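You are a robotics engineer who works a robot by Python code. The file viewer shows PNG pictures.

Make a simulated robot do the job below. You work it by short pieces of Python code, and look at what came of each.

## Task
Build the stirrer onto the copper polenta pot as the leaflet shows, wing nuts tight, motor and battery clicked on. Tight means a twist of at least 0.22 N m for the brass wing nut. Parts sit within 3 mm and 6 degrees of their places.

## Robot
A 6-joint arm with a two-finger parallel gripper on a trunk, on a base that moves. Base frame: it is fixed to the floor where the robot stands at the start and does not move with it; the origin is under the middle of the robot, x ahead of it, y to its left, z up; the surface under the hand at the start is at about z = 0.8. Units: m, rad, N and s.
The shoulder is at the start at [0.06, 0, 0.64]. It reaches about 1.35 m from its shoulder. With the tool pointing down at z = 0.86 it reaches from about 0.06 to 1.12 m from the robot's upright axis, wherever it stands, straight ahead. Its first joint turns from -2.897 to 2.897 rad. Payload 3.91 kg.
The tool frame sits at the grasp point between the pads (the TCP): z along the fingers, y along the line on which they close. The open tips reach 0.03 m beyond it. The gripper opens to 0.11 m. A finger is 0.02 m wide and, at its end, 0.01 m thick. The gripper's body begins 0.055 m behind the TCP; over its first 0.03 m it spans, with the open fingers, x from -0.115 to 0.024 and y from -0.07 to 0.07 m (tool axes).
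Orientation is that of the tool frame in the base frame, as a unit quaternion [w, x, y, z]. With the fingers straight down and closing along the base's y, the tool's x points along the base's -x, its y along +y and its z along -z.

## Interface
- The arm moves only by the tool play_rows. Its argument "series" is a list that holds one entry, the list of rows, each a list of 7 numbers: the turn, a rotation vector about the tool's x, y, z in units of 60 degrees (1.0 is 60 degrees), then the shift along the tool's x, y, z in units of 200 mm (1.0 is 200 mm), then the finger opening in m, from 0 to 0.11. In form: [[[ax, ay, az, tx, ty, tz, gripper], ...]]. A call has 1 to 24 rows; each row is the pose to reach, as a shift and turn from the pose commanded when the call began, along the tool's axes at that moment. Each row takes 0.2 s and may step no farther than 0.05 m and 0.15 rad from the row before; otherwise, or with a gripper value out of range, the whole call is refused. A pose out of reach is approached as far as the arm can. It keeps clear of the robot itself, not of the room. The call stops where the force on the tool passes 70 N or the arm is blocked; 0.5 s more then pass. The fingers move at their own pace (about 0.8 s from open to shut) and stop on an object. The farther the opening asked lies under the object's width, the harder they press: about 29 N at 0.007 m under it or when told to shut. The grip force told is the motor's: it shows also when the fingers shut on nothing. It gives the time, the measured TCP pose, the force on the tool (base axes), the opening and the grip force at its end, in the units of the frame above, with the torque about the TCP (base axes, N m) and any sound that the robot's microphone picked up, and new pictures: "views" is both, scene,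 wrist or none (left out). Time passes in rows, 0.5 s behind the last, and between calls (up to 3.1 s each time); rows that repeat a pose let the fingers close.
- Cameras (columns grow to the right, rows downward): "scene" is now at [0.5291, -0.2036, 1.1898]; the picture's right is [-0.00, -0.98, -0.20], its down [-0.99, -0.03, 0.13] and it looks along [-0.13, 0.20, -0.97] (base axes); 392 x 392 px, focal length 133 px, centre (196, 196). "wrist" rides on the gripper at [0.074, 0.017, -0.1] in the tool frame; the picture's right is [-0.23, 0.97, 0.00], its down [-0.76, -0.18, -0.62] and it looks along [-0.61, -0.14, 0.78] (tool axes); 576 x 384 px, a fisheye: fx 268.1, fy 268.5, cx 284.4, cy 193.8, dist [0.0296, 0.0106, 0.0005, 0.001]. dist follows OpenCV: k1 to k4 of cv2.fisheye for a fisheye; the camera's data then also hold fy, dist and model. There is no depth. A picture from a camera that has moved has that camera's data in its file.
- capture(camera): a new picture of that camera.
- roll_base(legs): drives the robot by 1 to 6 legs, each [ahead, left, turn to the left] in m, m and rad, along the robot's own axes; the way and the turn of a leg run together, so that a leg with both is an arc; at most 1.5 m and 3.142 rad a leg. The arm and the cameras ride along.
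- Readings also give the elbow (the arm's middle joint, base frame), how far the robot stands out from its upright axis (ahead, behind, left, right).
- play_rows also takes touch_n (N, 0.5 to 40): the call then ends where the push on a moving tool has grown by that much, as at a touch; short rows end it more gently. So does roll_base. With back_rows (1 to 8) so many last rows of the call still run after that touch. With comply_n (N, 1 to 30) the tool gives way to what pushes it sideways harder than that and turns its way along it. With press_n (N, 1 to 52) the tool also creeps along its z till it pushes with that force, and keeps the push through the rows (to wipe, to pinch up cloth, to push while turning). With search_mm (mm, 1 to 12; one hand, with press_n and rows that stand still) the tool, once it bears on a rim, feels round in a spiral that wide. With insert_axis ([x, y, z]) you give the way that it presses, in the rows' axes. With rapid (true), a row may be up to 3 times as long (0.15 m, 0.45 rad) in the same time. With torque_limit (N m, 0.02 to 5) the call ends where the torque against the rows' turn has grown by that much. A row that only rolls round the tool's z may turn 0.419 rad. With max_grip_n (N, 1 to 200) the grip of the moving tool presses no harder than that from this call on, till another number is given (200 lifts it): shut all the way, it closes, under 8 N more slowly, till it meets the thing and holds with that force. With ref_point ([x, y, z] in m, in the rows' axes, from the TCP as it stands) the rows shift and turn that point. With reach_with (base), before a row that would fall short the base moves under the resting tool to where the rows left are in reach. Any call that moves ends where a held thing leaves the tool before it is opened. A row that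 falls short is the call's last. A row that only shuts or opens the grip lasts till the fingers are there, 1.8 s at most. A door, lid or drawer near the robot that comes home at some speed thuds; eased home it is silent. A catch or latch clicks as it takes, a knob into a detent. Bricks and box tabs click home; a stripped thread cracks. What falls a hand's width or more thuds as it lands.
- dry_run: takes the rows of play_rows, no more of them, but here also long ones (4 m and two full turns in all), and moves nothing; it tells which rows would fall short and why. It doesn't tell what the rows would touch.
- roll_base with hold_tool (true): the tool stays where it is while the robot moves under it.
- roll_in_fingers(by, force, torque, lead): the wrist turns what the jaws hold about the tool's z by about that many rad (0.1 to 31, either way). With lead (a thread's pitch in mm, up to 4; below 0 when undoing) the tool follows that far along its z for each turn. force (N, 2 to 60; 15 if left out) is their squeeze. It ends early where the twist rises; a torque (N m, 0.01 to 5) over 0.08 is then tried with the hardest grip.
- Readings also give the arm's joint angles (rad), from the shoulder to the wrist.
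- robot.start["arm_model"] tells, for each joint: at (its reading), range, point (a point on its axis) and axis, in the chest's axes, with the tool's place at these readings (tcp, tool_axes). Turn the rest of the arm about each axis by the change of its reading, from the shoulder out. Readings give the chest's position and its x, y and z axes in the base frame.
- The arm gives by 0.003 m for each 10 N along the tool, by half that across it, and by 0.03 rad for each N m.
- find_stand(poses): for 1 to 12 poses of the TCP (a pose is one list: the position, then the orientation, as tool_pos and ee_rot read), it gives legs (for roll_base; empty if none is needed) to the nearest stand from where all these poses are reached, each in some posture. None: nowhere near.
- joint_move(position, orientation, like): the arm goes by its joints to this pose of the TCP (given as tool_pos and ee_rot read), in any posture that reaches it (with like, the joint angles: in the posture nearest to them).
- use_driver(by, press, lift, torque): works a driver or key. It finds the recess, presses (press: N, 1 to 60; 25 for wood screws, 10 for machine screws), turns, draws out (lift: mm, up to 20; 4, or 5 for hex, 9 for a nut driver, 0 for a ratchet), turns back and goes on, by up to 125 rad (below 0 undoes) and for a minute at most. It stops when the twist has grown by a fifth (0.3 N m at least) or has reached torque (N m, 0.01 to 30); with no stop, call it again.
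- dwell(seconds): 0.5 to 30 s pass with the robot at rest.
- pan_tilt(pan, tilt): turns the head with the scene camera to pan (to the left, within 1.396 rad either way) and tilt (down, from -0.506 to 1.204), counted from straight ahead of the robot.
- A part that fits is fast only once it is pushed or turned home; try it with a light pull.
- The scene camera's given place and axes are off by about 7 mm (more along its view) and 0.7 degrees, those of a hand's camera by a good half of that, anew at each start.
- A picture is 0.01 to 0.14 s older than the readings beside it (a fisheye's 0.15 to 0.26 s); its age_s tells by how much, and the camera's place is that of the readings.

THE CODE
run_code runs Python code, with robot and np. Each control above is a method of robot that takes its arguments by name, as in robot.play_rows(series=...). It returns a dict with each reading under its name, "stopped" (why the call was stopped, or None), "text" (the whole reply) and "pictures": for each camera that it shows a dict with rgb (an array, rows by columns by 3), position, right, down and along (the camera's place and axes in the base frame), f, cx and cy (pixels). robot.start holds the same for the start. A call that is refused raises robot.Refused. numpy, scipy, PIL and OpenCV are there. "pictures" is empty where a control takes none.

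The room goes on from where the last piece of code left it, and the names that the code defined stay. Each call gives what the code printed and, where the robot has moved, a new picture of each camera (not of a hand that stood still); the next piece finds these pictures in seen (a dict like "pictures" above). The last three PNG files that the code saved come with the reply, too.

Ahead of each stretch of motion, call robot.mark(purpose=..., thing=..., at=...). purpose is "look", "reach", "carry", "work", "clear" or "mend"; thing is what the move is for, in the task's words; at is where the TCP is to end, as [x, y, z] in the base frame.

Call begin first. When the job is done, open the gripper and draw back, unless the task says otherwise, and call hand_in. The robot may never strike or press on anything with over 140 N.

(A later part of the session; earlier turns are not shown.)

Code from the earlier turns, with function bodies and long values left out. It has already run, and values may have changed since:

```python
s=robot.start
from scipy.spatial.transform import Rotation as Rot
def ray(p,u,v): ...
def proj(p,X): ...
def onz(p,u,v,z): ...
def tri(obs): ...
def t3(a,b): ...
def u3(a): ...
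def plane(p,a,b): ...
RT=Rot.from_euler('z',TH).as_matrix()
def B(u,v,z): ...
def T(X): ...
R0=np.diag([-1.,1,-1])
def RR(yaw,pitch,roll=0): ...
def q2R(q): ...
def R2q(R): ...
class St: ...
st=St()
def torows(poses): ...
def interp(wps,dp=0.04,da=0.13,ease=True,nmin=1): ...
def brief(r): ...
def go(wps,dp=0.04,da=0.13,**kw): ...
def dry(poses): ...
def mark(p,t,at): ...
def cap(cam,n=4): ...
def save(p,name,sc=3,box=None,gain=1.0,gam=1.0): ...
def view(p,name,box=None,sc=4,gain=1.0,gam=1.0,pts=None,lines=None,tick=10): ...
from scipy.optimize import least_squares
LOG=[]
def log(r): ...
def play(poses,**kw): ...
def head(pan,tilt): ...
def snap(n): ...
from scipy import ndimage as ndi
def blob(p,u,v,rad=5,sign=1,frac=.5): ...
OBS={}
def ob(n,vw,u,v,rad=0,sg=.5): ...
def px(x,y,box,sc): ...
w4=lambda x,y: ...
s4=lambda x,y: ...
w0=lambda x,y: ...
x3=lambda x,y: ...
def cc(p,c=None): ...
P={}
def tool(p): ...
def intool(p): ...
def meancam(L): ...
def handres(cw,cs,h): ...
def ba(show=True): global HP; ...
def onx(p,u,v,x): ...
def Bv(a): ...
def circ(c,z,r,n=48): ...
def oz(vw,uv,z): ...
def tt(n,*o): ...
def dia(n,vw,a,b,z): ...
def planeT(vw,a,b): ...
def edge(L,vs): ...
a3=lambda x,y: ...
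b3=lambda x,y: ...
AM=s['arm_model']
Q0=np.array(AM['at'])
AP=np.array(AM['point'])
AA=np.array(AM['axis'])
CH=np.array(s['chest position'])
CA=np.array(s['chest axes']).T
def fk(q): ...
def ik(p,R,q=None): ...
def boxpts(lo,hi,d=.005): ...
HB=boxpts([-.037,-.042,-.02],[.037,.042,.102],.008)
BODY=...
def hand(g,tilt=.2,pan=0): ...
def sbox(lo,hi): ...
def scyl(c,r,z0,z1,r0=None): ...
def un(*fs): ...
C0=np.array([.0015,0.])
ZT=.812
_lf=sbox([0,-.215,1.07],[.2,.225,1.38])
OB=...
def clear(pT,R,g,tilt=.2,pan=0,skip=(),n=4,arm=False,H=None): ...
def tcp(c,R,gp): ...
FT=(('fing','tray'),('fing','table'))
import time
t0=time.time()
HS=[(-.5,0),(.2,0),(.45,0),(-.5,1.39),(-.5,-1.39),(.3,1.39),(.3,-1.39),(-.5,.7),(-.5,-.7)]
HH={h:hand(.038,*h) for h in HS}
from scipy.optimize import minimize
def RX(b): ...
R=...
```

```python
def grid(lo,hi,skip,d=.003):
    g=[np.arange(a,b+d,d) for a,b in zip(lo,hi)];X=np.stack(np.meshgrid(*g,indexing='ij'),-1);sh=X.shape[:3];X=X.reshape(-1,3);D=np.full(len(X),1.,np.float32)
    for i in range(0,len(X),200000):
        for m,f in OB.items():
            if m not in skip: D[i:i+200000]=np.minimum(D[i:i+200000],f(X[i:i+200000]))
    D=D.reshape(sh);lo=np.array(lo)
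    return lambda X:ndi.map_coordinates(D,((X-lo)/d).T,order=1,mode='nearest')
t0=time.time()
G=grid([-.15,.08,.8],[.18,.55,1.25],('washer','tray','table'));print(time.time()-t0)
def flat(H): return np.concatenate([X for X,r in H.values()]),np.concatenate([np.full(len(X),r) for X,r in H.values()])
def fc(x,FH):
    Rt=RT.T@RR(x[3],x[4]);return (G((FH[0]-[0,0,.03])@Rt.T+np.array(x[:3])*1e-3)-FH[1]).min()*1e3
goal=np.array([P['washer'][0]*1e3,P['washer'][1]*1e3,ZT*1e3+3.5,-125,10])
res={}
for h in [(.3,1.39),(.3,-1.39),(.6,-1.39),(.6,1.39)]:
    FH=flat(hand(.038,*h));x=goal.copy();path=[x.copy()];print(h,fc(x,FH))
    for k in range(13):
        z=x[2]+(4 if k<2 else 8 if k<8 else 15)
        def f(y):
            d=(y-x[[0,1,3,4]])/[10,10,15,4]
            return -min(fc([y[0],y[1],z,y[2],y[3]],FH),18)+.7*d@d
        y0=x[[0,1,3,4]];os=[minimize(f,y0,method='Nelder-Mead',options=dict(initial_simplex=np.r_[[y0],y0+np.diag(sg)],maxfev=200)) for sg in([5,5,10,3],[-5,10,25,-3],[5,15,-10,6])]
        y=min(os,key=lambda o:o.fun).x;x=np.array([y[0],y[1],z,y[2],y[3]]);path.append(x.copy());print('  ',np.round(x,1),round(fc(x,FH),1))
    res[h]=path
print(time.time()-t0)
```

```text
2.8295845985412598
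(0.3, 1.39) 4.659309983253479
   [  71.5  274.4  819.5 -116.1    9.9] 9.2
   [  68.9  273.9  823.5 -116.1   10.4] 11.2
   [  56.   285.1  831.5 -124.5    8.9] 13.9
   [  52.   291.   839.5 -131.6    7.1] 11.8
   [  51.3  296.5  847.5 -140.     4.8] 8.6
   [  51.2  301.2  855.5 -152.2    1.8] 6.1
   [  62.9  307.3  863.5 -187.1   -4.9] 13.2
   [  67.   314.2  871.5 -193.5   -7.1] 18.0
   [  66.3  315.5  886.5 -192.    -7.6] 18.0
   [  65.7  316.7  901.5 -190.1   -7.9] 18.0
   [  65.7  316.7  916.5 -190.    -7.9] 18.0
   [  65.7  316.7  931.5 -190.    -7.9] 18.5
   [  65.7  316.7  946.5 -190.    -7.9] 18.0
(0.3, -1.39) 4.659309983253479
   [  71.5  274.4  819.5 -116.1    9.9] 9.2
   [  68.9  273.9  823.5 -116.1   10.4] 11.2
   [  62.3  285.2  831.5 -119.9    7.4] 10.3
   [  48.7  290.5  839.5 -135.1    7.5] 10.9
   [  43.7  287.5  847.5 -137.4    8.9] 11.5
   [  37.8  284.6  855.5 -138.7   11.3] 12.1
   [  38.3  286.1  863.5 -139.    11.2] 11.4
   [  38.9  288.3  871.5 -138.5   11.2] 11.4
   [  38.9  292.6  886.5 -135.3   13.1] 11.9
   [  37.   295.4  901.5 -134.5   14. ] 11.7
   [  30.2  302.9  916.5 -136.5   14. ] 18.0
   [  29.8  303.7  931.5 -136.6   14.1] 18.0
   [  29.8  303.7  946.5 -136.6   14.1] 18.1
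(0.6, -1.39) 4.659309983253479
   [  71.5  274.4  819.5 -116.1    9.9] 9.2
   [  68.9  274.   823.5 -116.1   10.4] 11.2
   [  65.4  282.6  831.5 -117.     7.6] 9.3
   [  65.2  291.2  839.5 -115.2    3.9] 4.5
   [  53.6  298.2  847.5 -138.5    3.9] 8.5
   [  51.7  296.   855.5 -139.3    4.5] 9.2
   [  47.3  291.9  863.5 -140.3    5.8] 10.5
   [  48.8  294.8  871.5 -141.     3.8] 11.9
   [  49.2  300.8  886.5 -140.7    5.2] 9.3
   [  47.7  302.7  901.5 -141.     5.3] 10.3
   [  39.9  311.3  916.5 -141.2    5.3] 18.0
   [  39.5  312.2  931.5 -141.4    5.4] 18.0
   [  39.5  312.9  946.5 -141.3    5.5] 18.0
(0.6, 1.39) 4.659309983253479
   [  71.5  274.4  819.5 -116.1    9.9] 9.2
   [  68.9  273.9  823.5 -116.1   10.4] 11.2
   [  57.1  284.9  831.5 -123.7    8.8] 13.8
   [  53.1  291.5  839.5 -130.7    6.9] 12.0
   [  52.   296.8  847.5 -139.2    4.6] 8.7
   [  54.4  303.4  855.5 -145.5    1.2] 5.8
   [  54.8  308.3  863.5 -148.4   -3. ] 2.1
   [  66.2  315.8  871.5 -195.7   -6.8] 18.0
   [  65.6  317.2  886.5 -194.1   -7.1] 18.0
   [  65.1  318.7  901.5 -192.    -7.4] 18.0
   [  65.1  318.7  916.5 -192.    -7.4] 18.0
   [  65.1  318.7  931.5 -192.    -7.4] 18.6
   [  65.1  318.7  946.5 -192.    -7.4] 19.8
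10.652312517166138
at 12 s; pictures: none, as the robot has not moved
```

```python
def tip(u,v,z,yaw,a,g,gp=(0,0,.03),b=0):
    R=RR(yaw,a)@RX(b);return (Bv(tcp([u,v,z],R,gp)),R,g)
def chk(poses,h,skip=(),sub=2,n=2):
    prev=(st.p,st.R,st.g);worst=[]
    for i,c in enumerate(poses):
        for f in np.arange(1,sub+1)/sub:
            p=prev[0]+f*(c[0]-prev[0]);R=prev[1]@Rot.from_rotvec(f*Rot.from_matrix(prev[1].T@c[1]).as_rotvec()).as_matrix()
            worst+=[(*o,i) for o in clear(T(p),R,max(c[2],prev[2]),*h,skip=FT+tuple(skip),n=n)]
        prev=c
    o={}
    for w in sorted(worst): o.setdefault(w[1:3],w)
    print(len(poses),'rows; clearance',list(o.values())[:5]);return min(worst)[0]
h=(.3,-1.39)
ps=interp([tip(-.02,.36,.975,-75,9,.06),tip(.031,.305,.925,-134,13.5,.038)],da=.14)
c=chk(ps,h);print(dry(ps))
if c>10:
    mark('reach','brass washer',ps[-1][0]);head(h[1],h[0]);r=play(ps);print(r['stands out'],r['tool_pos'])
    W5,S5=snap(5);view(cc(W5),'a.png',(60,0,540,260),3.5,pts=[Bv(P[n]) for n in P])
```

```text
18 rows; clearance [(17.2, 'head', 'shelf', 17), (20.8, 'wcam', 'wall', 17), (30.6, 'body', 'shelf', 16), (58.6, 'head', 'leaflet', 10), (85.8, 'fing', 'funnel', 6)]
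every row is in reach
head [-1.389, 0.298] [0.636, 0.305, 0.305, 0.305] [-0.2, 0.0, -0.7] None
t 18.2 T [0.0345 0.31   0.9552] F(T) [ 0.4995 -0.2656 -0.5   ] tq [0.03, -0.04, 0.02] w 0.039 gf 0.1 q [-0.157, 0.007, 0.0, 1.785, -0.079, 1.566, 2.803] stopped None
  > joints allow a turn about the tool's z of: [0.175, -5.76]
[0.727, 0.305, 0.305, 0.305] [0.6089, 0.0707, 0.9552]
at 18 s; pictures: scene, wrist, a.png
```

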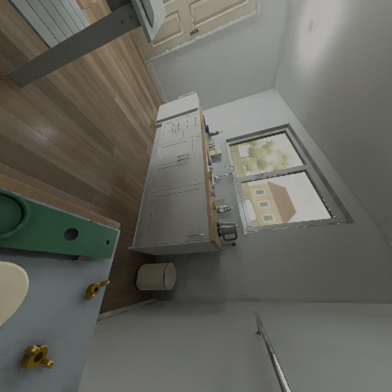

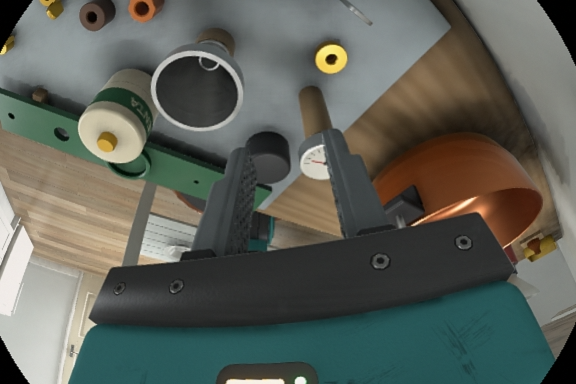

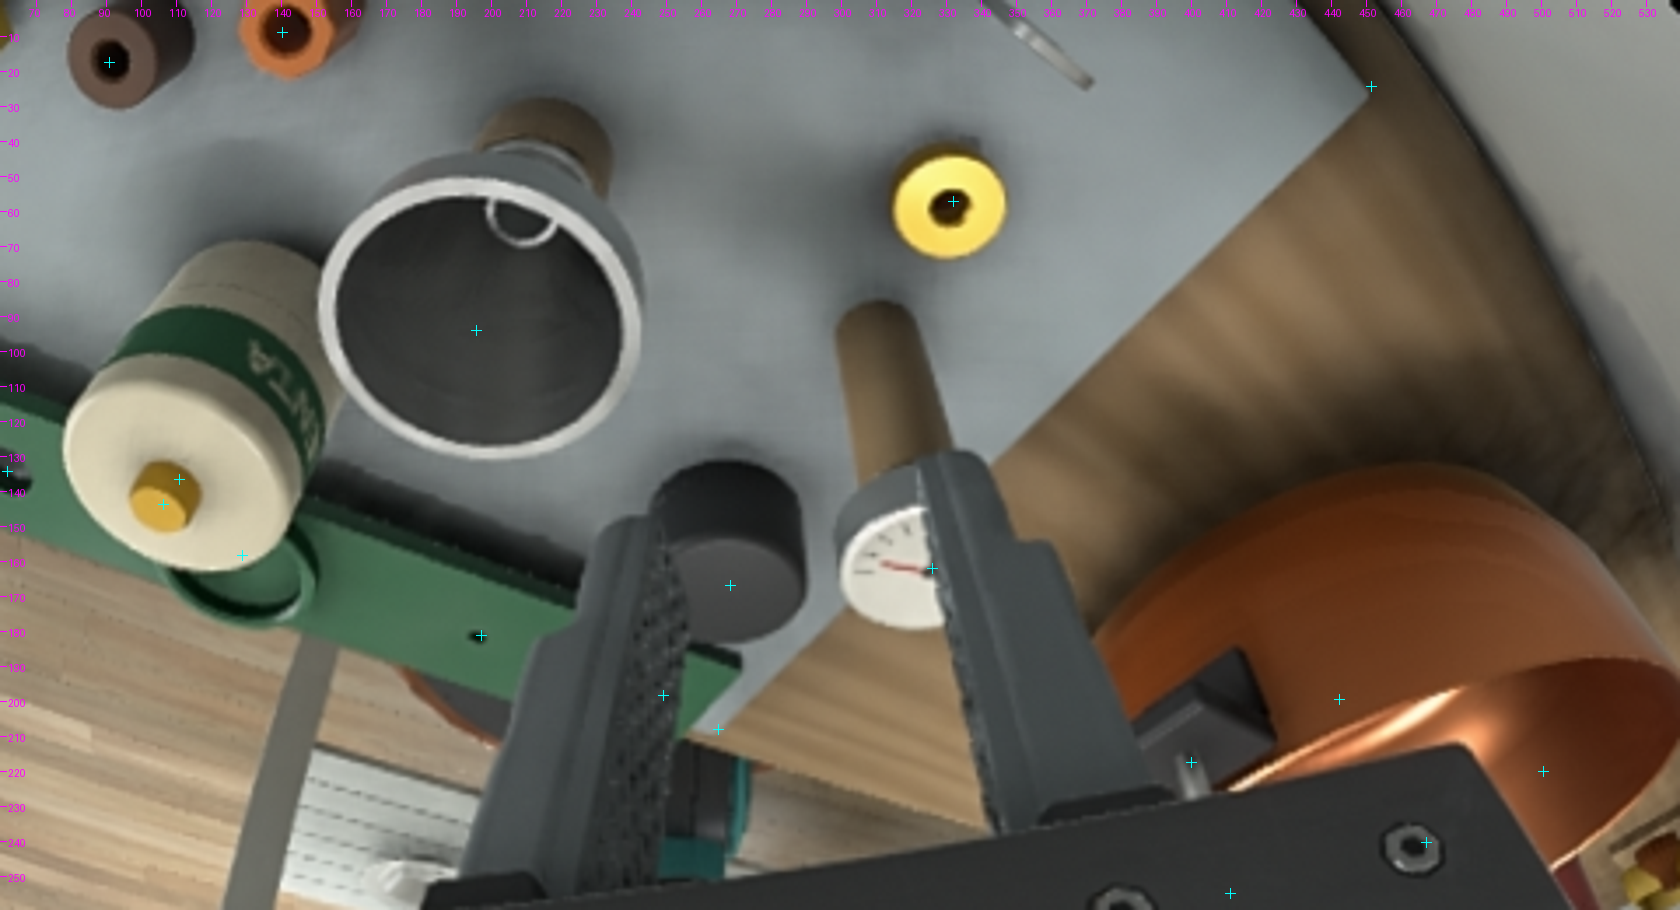

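```python
w5=w4
for n,uv,rad in [('washer',w5(950,206.5),0),('sp1',w5(111,61),0),('motortop',w5(160,507),0),('bT',w5(477,636),4),('thermo',w5(928,572),0),('trayBR',w5(1369,95),0),('bL',(11,115.5),5),('bF',(61.5,134),0),('coup',w5(286,32),0)]: ob(n,'W5',*uv,rad)
OBS.pop('funnel',None);OBS.pop('trayBL',None)
ba()
def supp(r,H):
    R=q2R(r['ee_rot']);return {k:round(float((X@R.T)[:,0].max()+rr+r['tool_pos'][0]-r['robot x, y, heading'][0]),4) for k,(X,rr) in H.items()},r['stands out'][0]
print(supp(st.r,hand(.038,*h)));print(supp(LOG[-2],hand(.11,*h)))
def fitcirc(obs,x0):
    f=lambda x:[np.linalg.norm(oz(vw,uv,x[2])[:2]-x[:2])-x[3] for vw,L in obs for uv in L]
    o=least_squares(f,x0,x_scale=.001);print(o.x,np.round(o.fun*1e3,1));return o.x
x=fitcirc([('W5',[w5(*a) for a in[(318,305),(465,177),(641,330),(490,460)]]),('S4',[s4(*a) for a in[(858,661),(1096,661),(977,543),(974,780)]]),('W4',[w4(*a) for a in[(563,618),(755,618),(665,692),(650,546)]])],[*P['funnel'],.029]);P['funnel']=x[:3]
x=fitcirc([('W5',[w5(*a) for a in[(893,208),(1006,203),(950,155),(948,258)]]),('S4',[s4(*a) for a in[(1194,533),(1158,495)]]),('W4',[w4(*a) for a in[(510,654)]])],[*P['washer'],.014])
view(cc(S5),'a.png',(0,180,150,392),7,gain=1.8,pts=[Bv(P[n]) for n in P])
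```

```text
W [-0.0022 -0.0017  0.0014 -0.0144  0.004   0.0022] [0.0002 0.0004 0.0004 0.0014 0.0006 0.0005]
S [-0.004   0.0006 -0.0063  0.006   0.0082 -0.0056] [0.0002 0.0003 0.0004 0.0012 0.0006 0.0007]
hand [ 0.0094  0.0562  0.0298  0.0242 -0.0648  0.0462  0.0253] [-0.   0.  -0.1  0.3 -0.8  0.1 -0.5 -0.1 -0.2 -0.3  0.3 -0.1  0.3  0.2
  0.   0.1 -0.2  0.7  0.2  0.3  0.1 -0.3 -0.3 -0.5 -0.1  2.4 -0.2  0.2
  0.5 -0.4 -0.3]
bR [-0.1329  0.2487  0.8331] [0.3 0.3 0.5] maxres 0.4
bT [-0.1328  0.3179  0.8333] [0.3 0.3 0.5] maxres 0.8
bC [-0.1329  0.4016  0.8338] [0.3 0.3 0.6] maxres 0.3
bF [-0.1326  0.486   0.833 ] [0.4 0.6 0.7] maxres 0.4
bL [-0.1324  0.5556  0.8326] [0.5 0.8 0.8] maxres 0.4
washer [0.0608 0.2737 0.8213] [0.4 0.5 0.9] maxres 0.4
sp1 [0.0084 0.4651 0.8305] [0.3 0.3 0.7] maxres 0.4
sp2 [0.083  0.5808 0.832 ] [1.8 2.1 3.4] maxres 0.3
coup [0.0303 0.4258 0.8329] [0.3 0.3 0.7] maxres 0.4
wn1 [0.0105 0.5142 0.8246] [0.5 0.4 1.1] maxres 0.2
wn2 [-0.0535  0.5682  0.8244] [0.4 0.5 1. ] maxres 0.3
thermo [0.0163 0.262  0.9029] [0.3 0.3 0.5] maxres 0.7
motortop [-0.0581  0.4131  0.8892] [0.3 0.3 0.6] maxres 0.6
trayFR [-0.1724  0.2028  0.8088] [0.6 0.6 0.8] maxres 1.1
trayFL [-0.1723  0.6018  0.81  ] [0.9 2.  2. ] maxres 0.6
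trayBR [0.1548 0.2029 0.8125] [0.5 0.5 0.8] maxres 0.8
padtop [0.1057 0.4012 0.9553] [0.6 0.4 0.8] maxres 0.3
studLtop [0.0012 0.1535 0.9498] [0.5 0.6 0.6] maxres 0.8
studLbase [0.0013 0.1529 0.9093] [0.8 0.6 0.9] maxres 0.9
studRtop [ 0.0008 -0.153   0.9501] [0.5 0.7 0.9] maxres 0.7
pin [ 0.0033 -0.0001  0.8348] [0.8 0.7 3.2] maxres 0.4
red1 [ 0.0328 -0.2902  0.8107] [0.7 1.6 1.8] maxres 0.8
red2 [-0.0629 -0.2889  0.8131] [1.1 2.3 3.4] maxres 0.3
({'fing': 0.6515, 'body': 0.6868, 'head': 0.6067, 'wcam': 0.7359, 'wrist': 0.6903, 'wj': 0.7073}, 0.727)
({'fing': 0.5703, 'body': 0.6182, 'head': 0.6559, 'wcam': 0.5114, 'wrist': 0.5728, 'wj': 0.5792}, 0.636)
[0.0168 0.3614 0.8924 0.029 ] [-0.   0.2  0.1  0.1  0.6 -0.1 -0.3 -0.   0.2 -0.5  0.  -0.3]
[0.0606 0.2742 0.8221 0.0137] [-0.2  0.5 -0.2  0.6 -1.1  0.2  0.2]
at 18 s; pictures: a.png
```

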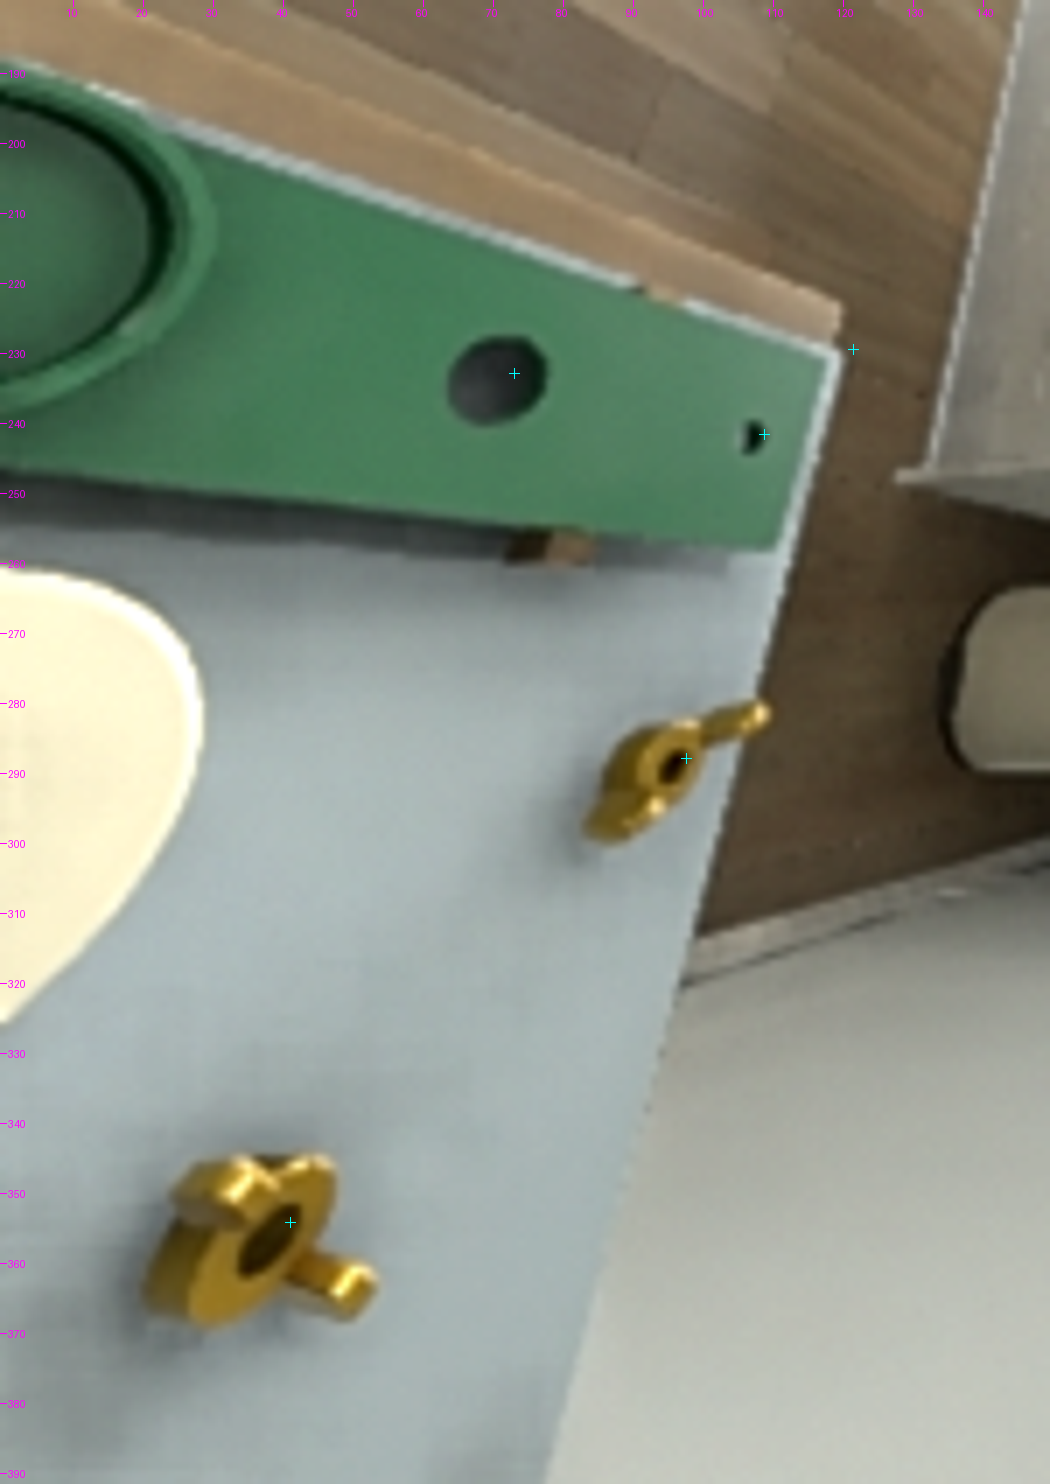

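```python
def sync(): st.p=np.array(st.r['tool_pos']);st.R=q2R(st.r['ee_rot'])
def where(gp=(0,0,.03)):
    R=q2R(st.r['ee_rot']);M=RT.T@R@R0.T;e=Rot.from_matrix(M).as_euler('ZYX',degrees=True)
    x=T(np.array(st.r['tool_pos'])+R@np.array(gp));print('at',x,'yaw %.1f pitch %.1f side %.1f'%(e[0],-e[1],e[2]));return x
where();sync()
ps=interp([tip(.041,.292,.860,-135,11,.038),tip(.049,.289,.841,-133,8.5,.038),tip(.060,.277,.829,-125,9.7,.038),tip(.0607,.274,.8235,-125,10,.038),tip(.0607,.274,.8155,-125,10,.038)],dp=.006,da=.05)
chk(ps,h,skip=('washer',));mark('reach','brass washer',ps[-1][0])
r=play(ps,touch_n=3);where()
W6,S6=snap(6);view(cc(W6),'a.png',(200,80,380,230),7,lines=[circ(P['washer'],z,.0137) for z in(.812,.822)])
```

```text
at [0.0296 0.3051 0.926 ] yaw -134.1 pitch 13.3 side -0.1
22 rows; clearance [(3.5, 'body', 'funnel', 21), (5.3, 'fing', 'funnel', 10), (5.5, 'head', 'shelf', 16), (6.6, 'wj', 'shelf', 19), (7.2, 'wcam', 'wall', 20)]
t 23.6 T [0.0624 0.2803 0.8464] F(T) [ 0.1967 -0.9855  0.2   ] tq [0.03, -0.02, 0.02] w 0.039 gf 0.0 q [-0.091, 0.051, 0.0, 1.936, -0.103, 1.3, 2.602] stopped None
  > joints allow a turn about the tool's z of: [0.349, -5.585]
  > the forearm leant on something, up to 25 N
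at [0.0594 0.2758 0.8169] yaw -124.9 pitch 10.3 side 0.2
at 24 s; pictures: scene, wrist, a.png
```

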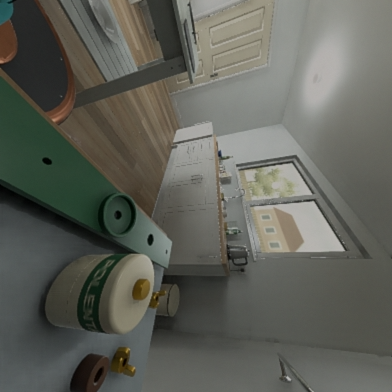

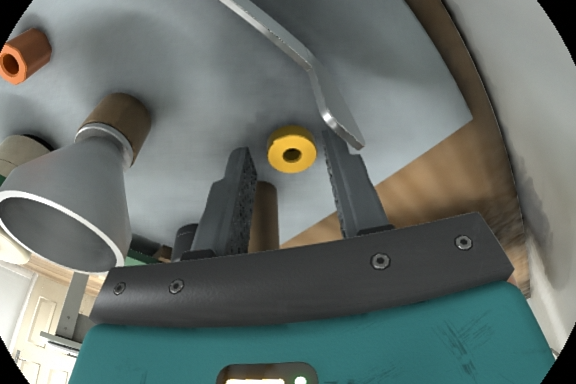

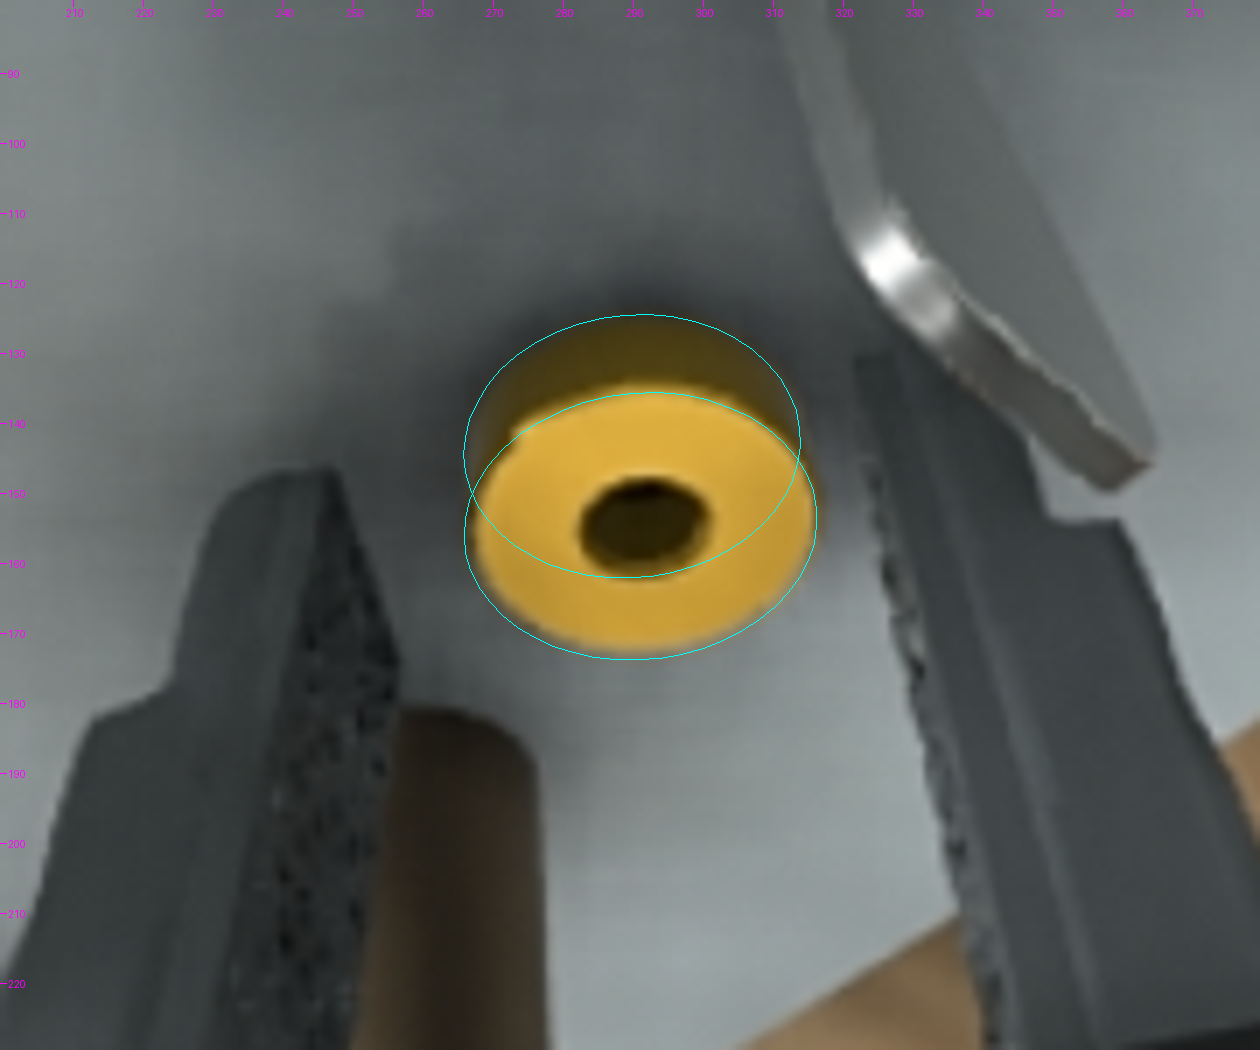

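```python
SH=T(CH+CA@AP[1]);L1=np.linalg.norm(AP[3]-AP[1]);L2=np.linalg.norm(AP[5]-AP[3]);print(SH,L1,L2)
J=T(fk(st.r['joint angles'])[2]);print(J)
def forearm(w):
    d=w-SH;D=np.linalg.norm(d);d/=D;up=np.array([0,0,1.])-d*d[2];up/=np.linalg.norm(up);a=(L1**2-L2**2+D*D)/(2*D);e=SH+a*d+np.sqrt(max(L1**2-a*a,0))*up
    f=(e-w)/L2;n=np.array([0,0,1.])-f*f[2];n/=np.linalg.norm(n)
    return np.linspace(w,e+.045*n,56)
FR=.05
def clear(pT,R,g,tilt=.2,pan=0,skip=(),n=4,H=None):
    H=H or hand(g,tilt,pan);Rt=RT.T@R;o=[];L=[(k,X@Rt.T+pT,r) for k,(X,r) in H.items()]
    L.append(('fore',forearm(pT+Rt@[0,0,-.205]),FR))
    for k,X,r in L:
        for m,f in OB.items():
            if m in skip or (k,m) in skip: continue
            o.append((round(float(f(X).min()-r)*1e3,1),k,m))
    return sorted(o)[:n]
for p,R,g in ps[8:]+[(np.array(st.r['tool_pos']),q2R(st.r['ee_rot']),.038)]: print([c for c in clear(T(p),R,g,*h,n=40) if c[1] in('fore',)][:2])
ob('washer','W6',*px(643,527,(200,80),7));ob('trayBR','W6',472.5,119.5);ba(['washer','trayBR'])
for a,b in[(10,0),(11.5,0),(12,0),(13,0),(11,-1),(11,1),(11,2),(11,-2)]:
    p,R,g=tip(.0608,.2738,.8165,-125,a,.03,b=b);print(a,b,clear(T(p),R,g,*h,skip=FT+('washer',),n=5))
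```

```text
[-0.4696  0.0829  0.6398] 0.5946566572401254 0.5491545866147345
[[-0.4695  0.0829  0.4898]
 [-0.4696  0.0829  0.6398]
 [-0.4611  0.0863  0.8174]
 [-0.3988  0.1118  1.2295]
 [-0.2331  0.1794  1.201 ]
 [ 0.0819  0.3081  1.0505]
 [ 0.0753  0.2979  0.9816]]
[(34.4, 'fore', 'shelf'), (45.1, 'fore', 'leaflet')]
[(30.2, 'fore', 'shelf'), (43.0, 'fore', 'leaflet')]
[(26.2, 'fore', 'shelf'), (40.9, 'fore', 'leaflet')]
[(22.3, 'fore', 'shelf'), (38.9, 'fore', 'leaflet')]
[(18.1, 'fore', 'shelf'), (36.3, 'fore', 'leaflet')]
[(14.1, 'fore', 'shelf'), (33.6, 'fore', 'leaflet')]
[(10.2, 'fore', 'shelf'), (30.8, 'fore', 'leaflet')]
[(6.7, 'fore', 'shelf'), (28.2, 'fore', 'leaflet')]
[(3.9, 'fore', 'shelf'), (25.6, 'fore', 'leaflet')]
[(0.8, 'fore', 'shelf'), (23.0, 'fore', 'leaflet')]
[(-1.9, 'fore', 'shelf'), (20.6, 'fore', 'leaflet')]
[(-4.6, 'fore', 'shelf'), (18.2, 'fore', 'leaflet')]
[(-5.4, 'fore', 'shelf'), (17.7, 'fore', 'leaflet')]
[(-5.6, 'fore', 'shelf'), (17.5, 'fore', 'leaflet')]
[(-2.4, 'fore', 'shelf'), (20.8, 'fore', 'leaflet')]
W [-0.0022 -0.0017  0.0012 -0.0144  0.004   0.0021] [0.0002 0.0004 0.0004 0.0013 0.0006 0.0005]
S [-0.0039  0.0005 -0.0062  0.0056  0.0081 -0.0055] [0.0002 0.0003 0.0004 0.0011 0.0006 0.0007]
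hand [ 0.0094  0.0562  0.0299  0.0241 -0.0648  0.0463  0.0254] [-0.1  0.  -0.2  0.2 -0.9  0.1 -0.6 -0.1 -0.2 -0.3  0.3 -0.1  0.3  0.2
  0.1  0.  -0.2  0.7  0.2  0.3  0.1 -0.3 -0.3 -0.5 -0.1  2.5 -0.2  0.1
  0.5 -0.4 -0.3]
washer [0.0609 0.2736 0.8211] [0.4 0.3 0.7] maxres 0.4
trayBR [0.1543 0.203  0.8122] [0.4 0.5 0.6] maxres 1.1
10 0 [(-5.8, 'fore', 'shelf'), (4.3, 'body', 'funnel'), (6.6, 'wj', 'shelf'), (7.1, 'wcam', 'wall'), (7.9, 'body', 'thermo')]
11.5 0 [(-2.8, 'fore', 'shelf'), (3.3, 'body', 'funnel'), (5.2, 'wcam', 'wall'), (10.2, 'body', 'thermo'), (11.7, 'wj', 'shelf')]
12 0 [(-1.7, 'fore', 'shelf'), (3.0, 'body', 'funnel'), (4.6, 'wcam', 'wall'), (10.9, 'body', 'thermo'), (13.3, 'wj', 'shelf')]
13 0 [(0.1, 'fore', 'shelf'), (2.5, 'body', 'funnel'), (3.4, 'wcam', 'wall'), (12.5, 'body', 'thermo'), (13.4, 'fing', 'paddle')]
11 -1 [(-0.8, 'fore', 'shelf'), (1.9, 'body', 'funnel'), (7.8, 'wcam', 'wall'), (9.3, 'body', 'thermo'), (12.3, 'wj', 'shelf')]
11 1 [(-6.8, 'fore', 'shelf'), (3.9, 'wcam', 'wall'), (5.3, 'body', 'funnel'), (7.6, 'wj', 'shelf'), (9.6, 'body', 'thermo')]
11 2 [(-9.6, 'fore', 'shelf'), (1.9, 'wcam', 'wall'), (5.3, 'wj', 'shelf'), (7.0, 'body', 'funnel'), (9.9, 'body', 'thermo')]
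11 -2 [(0.4, 'body', 'funnel'), (2.3, 'fore', 'shelf'), (9.1, 'body', 'thermo'), (9.8, 'wcam', 'wall'), (13.5, 'fing', 'thermo')]
at 24 s; pictures: none, as the robot has not moved
```

```python
a=tip(.0608,.2738,.8163,-125,13,.038)
mark('reach','brass washer',a[0])
r=play(interp([a],da=.03)+[(a[0],a[1],.018)]);where()
W7,S7=snap(7);view(cc(W7),'a.png',(200,80,380,230),7,lines=[circ(P['washer'],z,.0137) for z in(.812,.8215)])
```

```text
t 25.3 T [0.066  0.2795 0.8458] F(T) [-0.5604 -0.9033  0.5   ] tq [0.0, 0.05, 0.0] w 0.0261 gf 23.6 q [-0.101, 0.07, 0.0, 1.92, -0.127, 1.347, 2.618] stopped None
  > joints allow a turn about the tool's z of: [0.349, -5.585]
  > the forearm leant on something, up to 30 N
at [0.0621 0.2738 0.8166] yaw -124.8 pitch 13.3 side 0.1
at 25 s; pictures: scene, wrist, a.png
```

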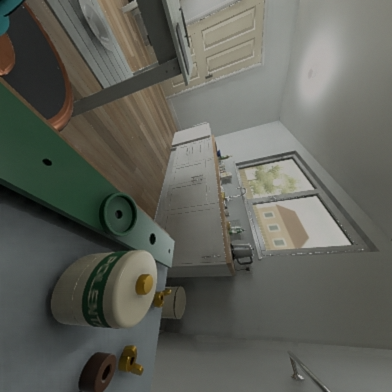

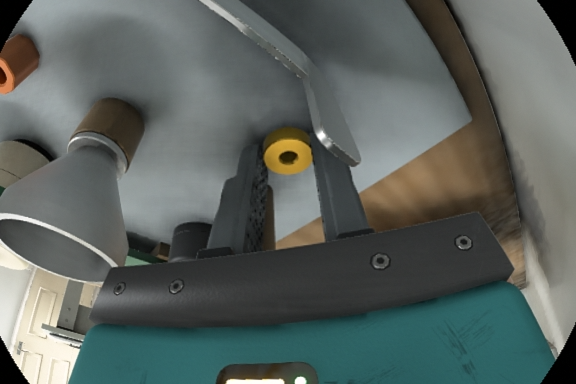

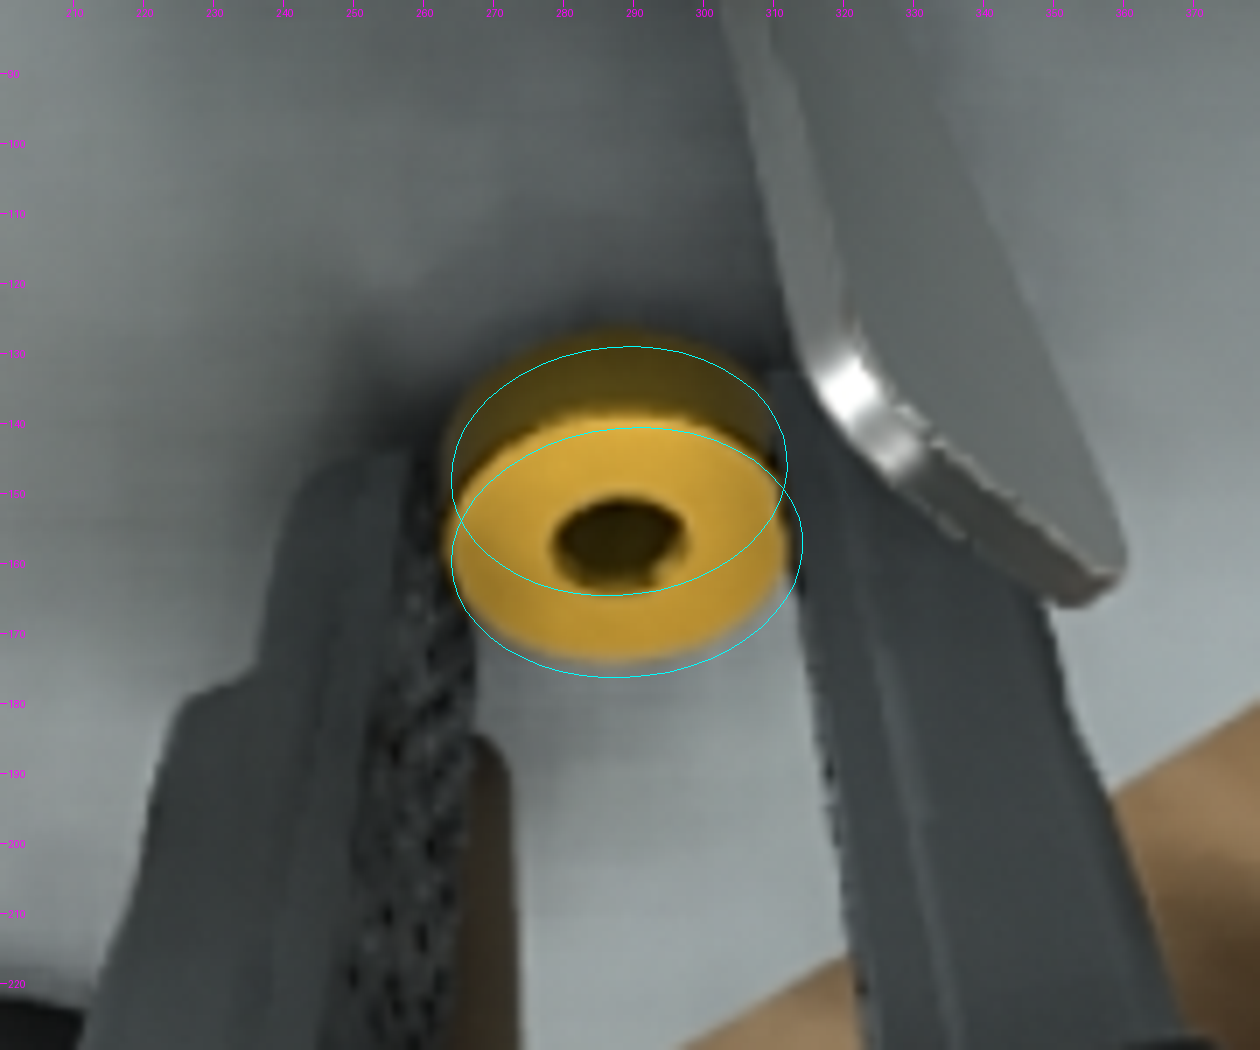

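```python
_hand=hand
def hand(g,tilt=.2,pan=0):
    o=_hand(g,tilt,pan);o['wcam']=(o['wcam'][0],.023);return o
def fc(x,FH,gp=(0,0,.03)):
    Rt=RT.T@RR(x[3],x[4]);c=np.array(x[:3])*1e-3
    return min((G((FH[0]-gp)@Rt.T+c)-FH[1]).min(),G(forearm(c+Rt@(np.array([0,0,-.205])-gp))[:30]).min()-FR)*1e3
G=grid([-.3,-.3,.8],[.18,.3,1.3],('washer','tray','table'))
def cont(goal,h,g,dzs,gp=(0,0,.03),cap_=20):
    FH=flat(hand(g,*h));x=np.array(goal,float);path=[x.copy()];print(h,x,round(fc(x,FH,gp),1))
    for dz in dzs:
        z=x[2]+dz
        def f(y):
            d=(y-x[[0,1,3,4]])/[10,10,15,4]
            return -min(fc([y[0],y[1],z,y[2],y[3]],FH,gp),cap_)+.7*d@d
        y0=x[[0,1,3,4]];os=[minimize(f,y0,method='Nelder-Mead',options=dict(initial_simplex=np.r_[[y0],y0+np.diag(sg)],maxfev=200)) for sg in([5,5,10,3],[-10,-5,-25,3],[-15,5,10,8])]
        y=min(os,key=lambda o:o.fun).x;x=np.array([y[0],y[1],z,y[2],y[3]]);path.append(x.copy());print('  ',np.round(x,1),round(fc(x,FH,gp),1))
    return path
for yaw in(-75,-60,-45,-30,-15,0,30):
    print(yaw,[clear(T(tip(*C0,z,yaw,13,0)[0]),RR(yaw,13),.03,.45,0,skip=FT,n=2) for z in(.825,.835,.85)])
for yaw in(-45,-20): cont([1.5,0,845,yaw,13],(.45,0),.03,[10]*9)
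```

```text
-75 [[(-2.8, 'wj', 'shelf'), (5.2, 'fore', 'shelf')], [(-2.8, 'wj', 'shelf'), (5.2, 'fore', 'shelf')], [(-2.5, 'wj', 'shelf'), (3.3, 'head', 'shelf')]]
-60 [[(9.2, 'wcam', 'pot'), (9.9, 'wj', 'shelf')], [(9.9, 'wj', 'shelf'), (17.9, 'fore', 'shelf')], [(3.3, 'head', 'shelf'), (5.6, 'body', 'shelf')]]
-45 [[(9.2, 'wcam', 'pot'), (11.8, 'fing', 'pot')], [(18.3, 'head', 'shelf'), (18.9, 'wcam', 'pot')], [(3.4, 'head', 'shelf'), (5.6, 'body', 'shelf')]]
-30 [[(9.2, 'wcam', 'pot'), (11.8, 'fing', 'pot')], [(18.9, 'wcam', 'pot'), (19.6, 'head', 'shelf')], [(5.0, 'head', 'shelf'), (5.6, 'body', 'shelf')]]
-15 [[(9.2, 'wcam', 'pot'), (11.8, 'fing', 'pot')], [(18.9, 'wcam', 'pot'), (20.6, 'body', 'shelf')], [(5.6, 'body', 'shelf'), (6.8, 'head', 'shelf')]]
0 [[(9.2, 'wcam', 'pot'), (11.8, 'fing', 'pot')], [(18.9, 'wcam', 'pot'), (20.6, 'body', 'shelf')], [(5.6, 'body', 'shelf'), (9.3, 'head', 'shelf')]]
30 [[(9.2, 'wcam', 'pot'), (11.8, 'fing', 'pot')], [(18.9, 'wcam', 'pot'), (19.6, 'head', 'shelf')], [(5.0, 'head', 'shelf'), (5.6, 'body', 'shelf')]]
(0.45, 0) [  1.5   0.  845.  -45.   13. ] 8.3
   [-16.6  -0.9 855.  -41.8  12.8] 5.0
   [-29.4  -0.9 865.  -82.6  13. ] 20.0
   [-29.5  -0.9 875.  -82.9  13. ] 20.0
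   [-29.5  -0.9 885.  -82.9  13. ] 20.0
   [-29.5  -0.9 895.  -82.9  13. ] 20.2
   [-29.5  -0.9 905.  -82.9  13. ] 20.6
   [-29.5  -0.9 915.  -82.9  13. ] 20.8
   [-29.5  -0.9 925.  -82.9  13. ] 21.1
   [-29.5  -0.9 935.  -82.9  13. ] 21.3
(0.45, 0) [  1.5   0.  845.  -20.   13. ] 10.6
   [-15.3  -2.5 855.   -0.   12.4] 8.7
   [-31.9  -1.8 865.    0.    9.2] 4.5
   [-48.4  -1.6 875.   -0.   17.9] 20.0
   [-48.4  -1.6 885.   -0.   17.9] 20.5
   [-48.4  -1.6 895.   -0.   17.9] 22.1
   [-48.4  -1.6 905.   -0.   17.9] 23.2
   [-48.4  -1.6 915.   -0.   17.9] 24.5
   [-48.4  -1.6 925.   -0.   17.9] 26.0
   [-48.4  -1.6 935.   -0.   17.9] 27.4
at 25 s; pictures: none, as the robot has not moved
```

```python
g=.018
ps=interp([tip(.056,.283,.832,-127,12,g),tip(.044,.293,.856,-133,12.5,g),tip(.038,.298,.89,-134,13,g)],dp=.018,da=.05)[:-1]
p0=(st.p,st.R,st.g);st.p,st.R,st.g=ps[-1]
ps+=interp([tip(.028,.305,.928,-132,13.5,g),tip(-.03,.29,.96,-115,13,g),tip(-.075,.2,.97,-90,13,g),tip(-.07,.06,.96,-70,13,g),tip(-.055,0,.92,-62,13,g)])
st.p,st.R,st.g=p0
c=chk(ps,h,skip=('washer',));print([round(clear(T(p),R,.03,*h,skip=FT+('washer',),n=1)[0][0]) for p,R,g_ in ps])
for hh in[(.3,-1.39),(.35,-.9),(.4,-.45),(.45,0)]: print(clear(T(ps[-1][0]),ps[-1][1],.03,*hh))
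```

```text
20 rows; clearance [(1.8, 'fore', 'shelf', 0), (4.0, 'head', 'shelf', 1), (4.4, 'body', 'funnel', 0), (8.7, 'body', 'shelf', 3), (11.8, 'wcam', 'wall', 2)]
[4, 4, 9, 9, 8, 11, 11, 20, 23, 30, 32, 39, 51, 57, 48, 49, 46, 39, 37, 39]
[(39.1, 'fing', 'pot'), (39.1, 'head', 'shelf'), (51.2, 'body', 'shelf'), (55.0, 'head', 'leaflet')]
[(26.6, 'head', 'shelf'), (39.1, 'fing', 'pot'), (44.7, 'head', 'leaflet'), (51.2, 'body', 'shelf')]
[(25.4, 'head', 'shelf'), (39.1, 'fing', 'pot'), (41.9, 'head', 'leaflet'), (51.2, 'body', 'shelf')]
[(23.1, 'head', 'shelf'), (39.1, 'fing', 'pot'), (40.4, 'head', 'leaflet'), (51.2, 'body', 'shelf')]
at 25 s; pictures: none, as the robot has not moved
```

```python
mark('carry','brass washer',tip(*C0,.826,-55,13,g)[0])
r=play(ps);where();print(supp(st.r,hand(.03,*h)))
h=(.45,0);head(0,.45);print(supp(st.r,hand(.03,*h)))
OB.pop('washer')
W8,S8=snap(8);view(cc(W8),'a.png',(160,0,420,230),5,pts=[Bv(P[n]) for n in P]);view(cc(S8),'b.png',None,3.5,pts=[Bv(P[n]) for n in P])
```

```text
t 29.9 T [-0.0582  0.0057  0.9505] F(T) [0.2577 0.1833 0.5   ] tq [-0.01, 0.0, 0.01] w 0.0159 gf 0.1 q [0.387, -0.34, 0.0, 2.11, -0.204, 1.253, 1.044] stopped stopped in row 20: the held thing left the tool; the commanded pose is now the measured one
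  > joints allow a turn about the tool's z of: [1.92, -4.014]
  > heard: thud
  > stopped in row 20: the held thing left the tool; the commanded pose is now the measured one
at [-0.0552 -0.0004  0.9213] yaw -61.9 pitch 13.2 side -0.5
({'fing': 0.4617, 'body': 0.4869, 'head': 0.4739, 'wcam': 0.4518, 'wrist': 0.4714, 'wj': 0.4811}, 0.489)
head [-0.002, 0.452] [0.489, 0.305, 0.305, 0.305] [-0.1, 0.2, -0.6] None
({'fing': 0.4615, 'body': 0.4867, 'head': 0.4905, 'wcam': 0.4516, 'wrist': 0.4712, 'wj': 0.4809}, 0.489)
at 32 s; pictures: scene, wrist, a.png, b.png
```

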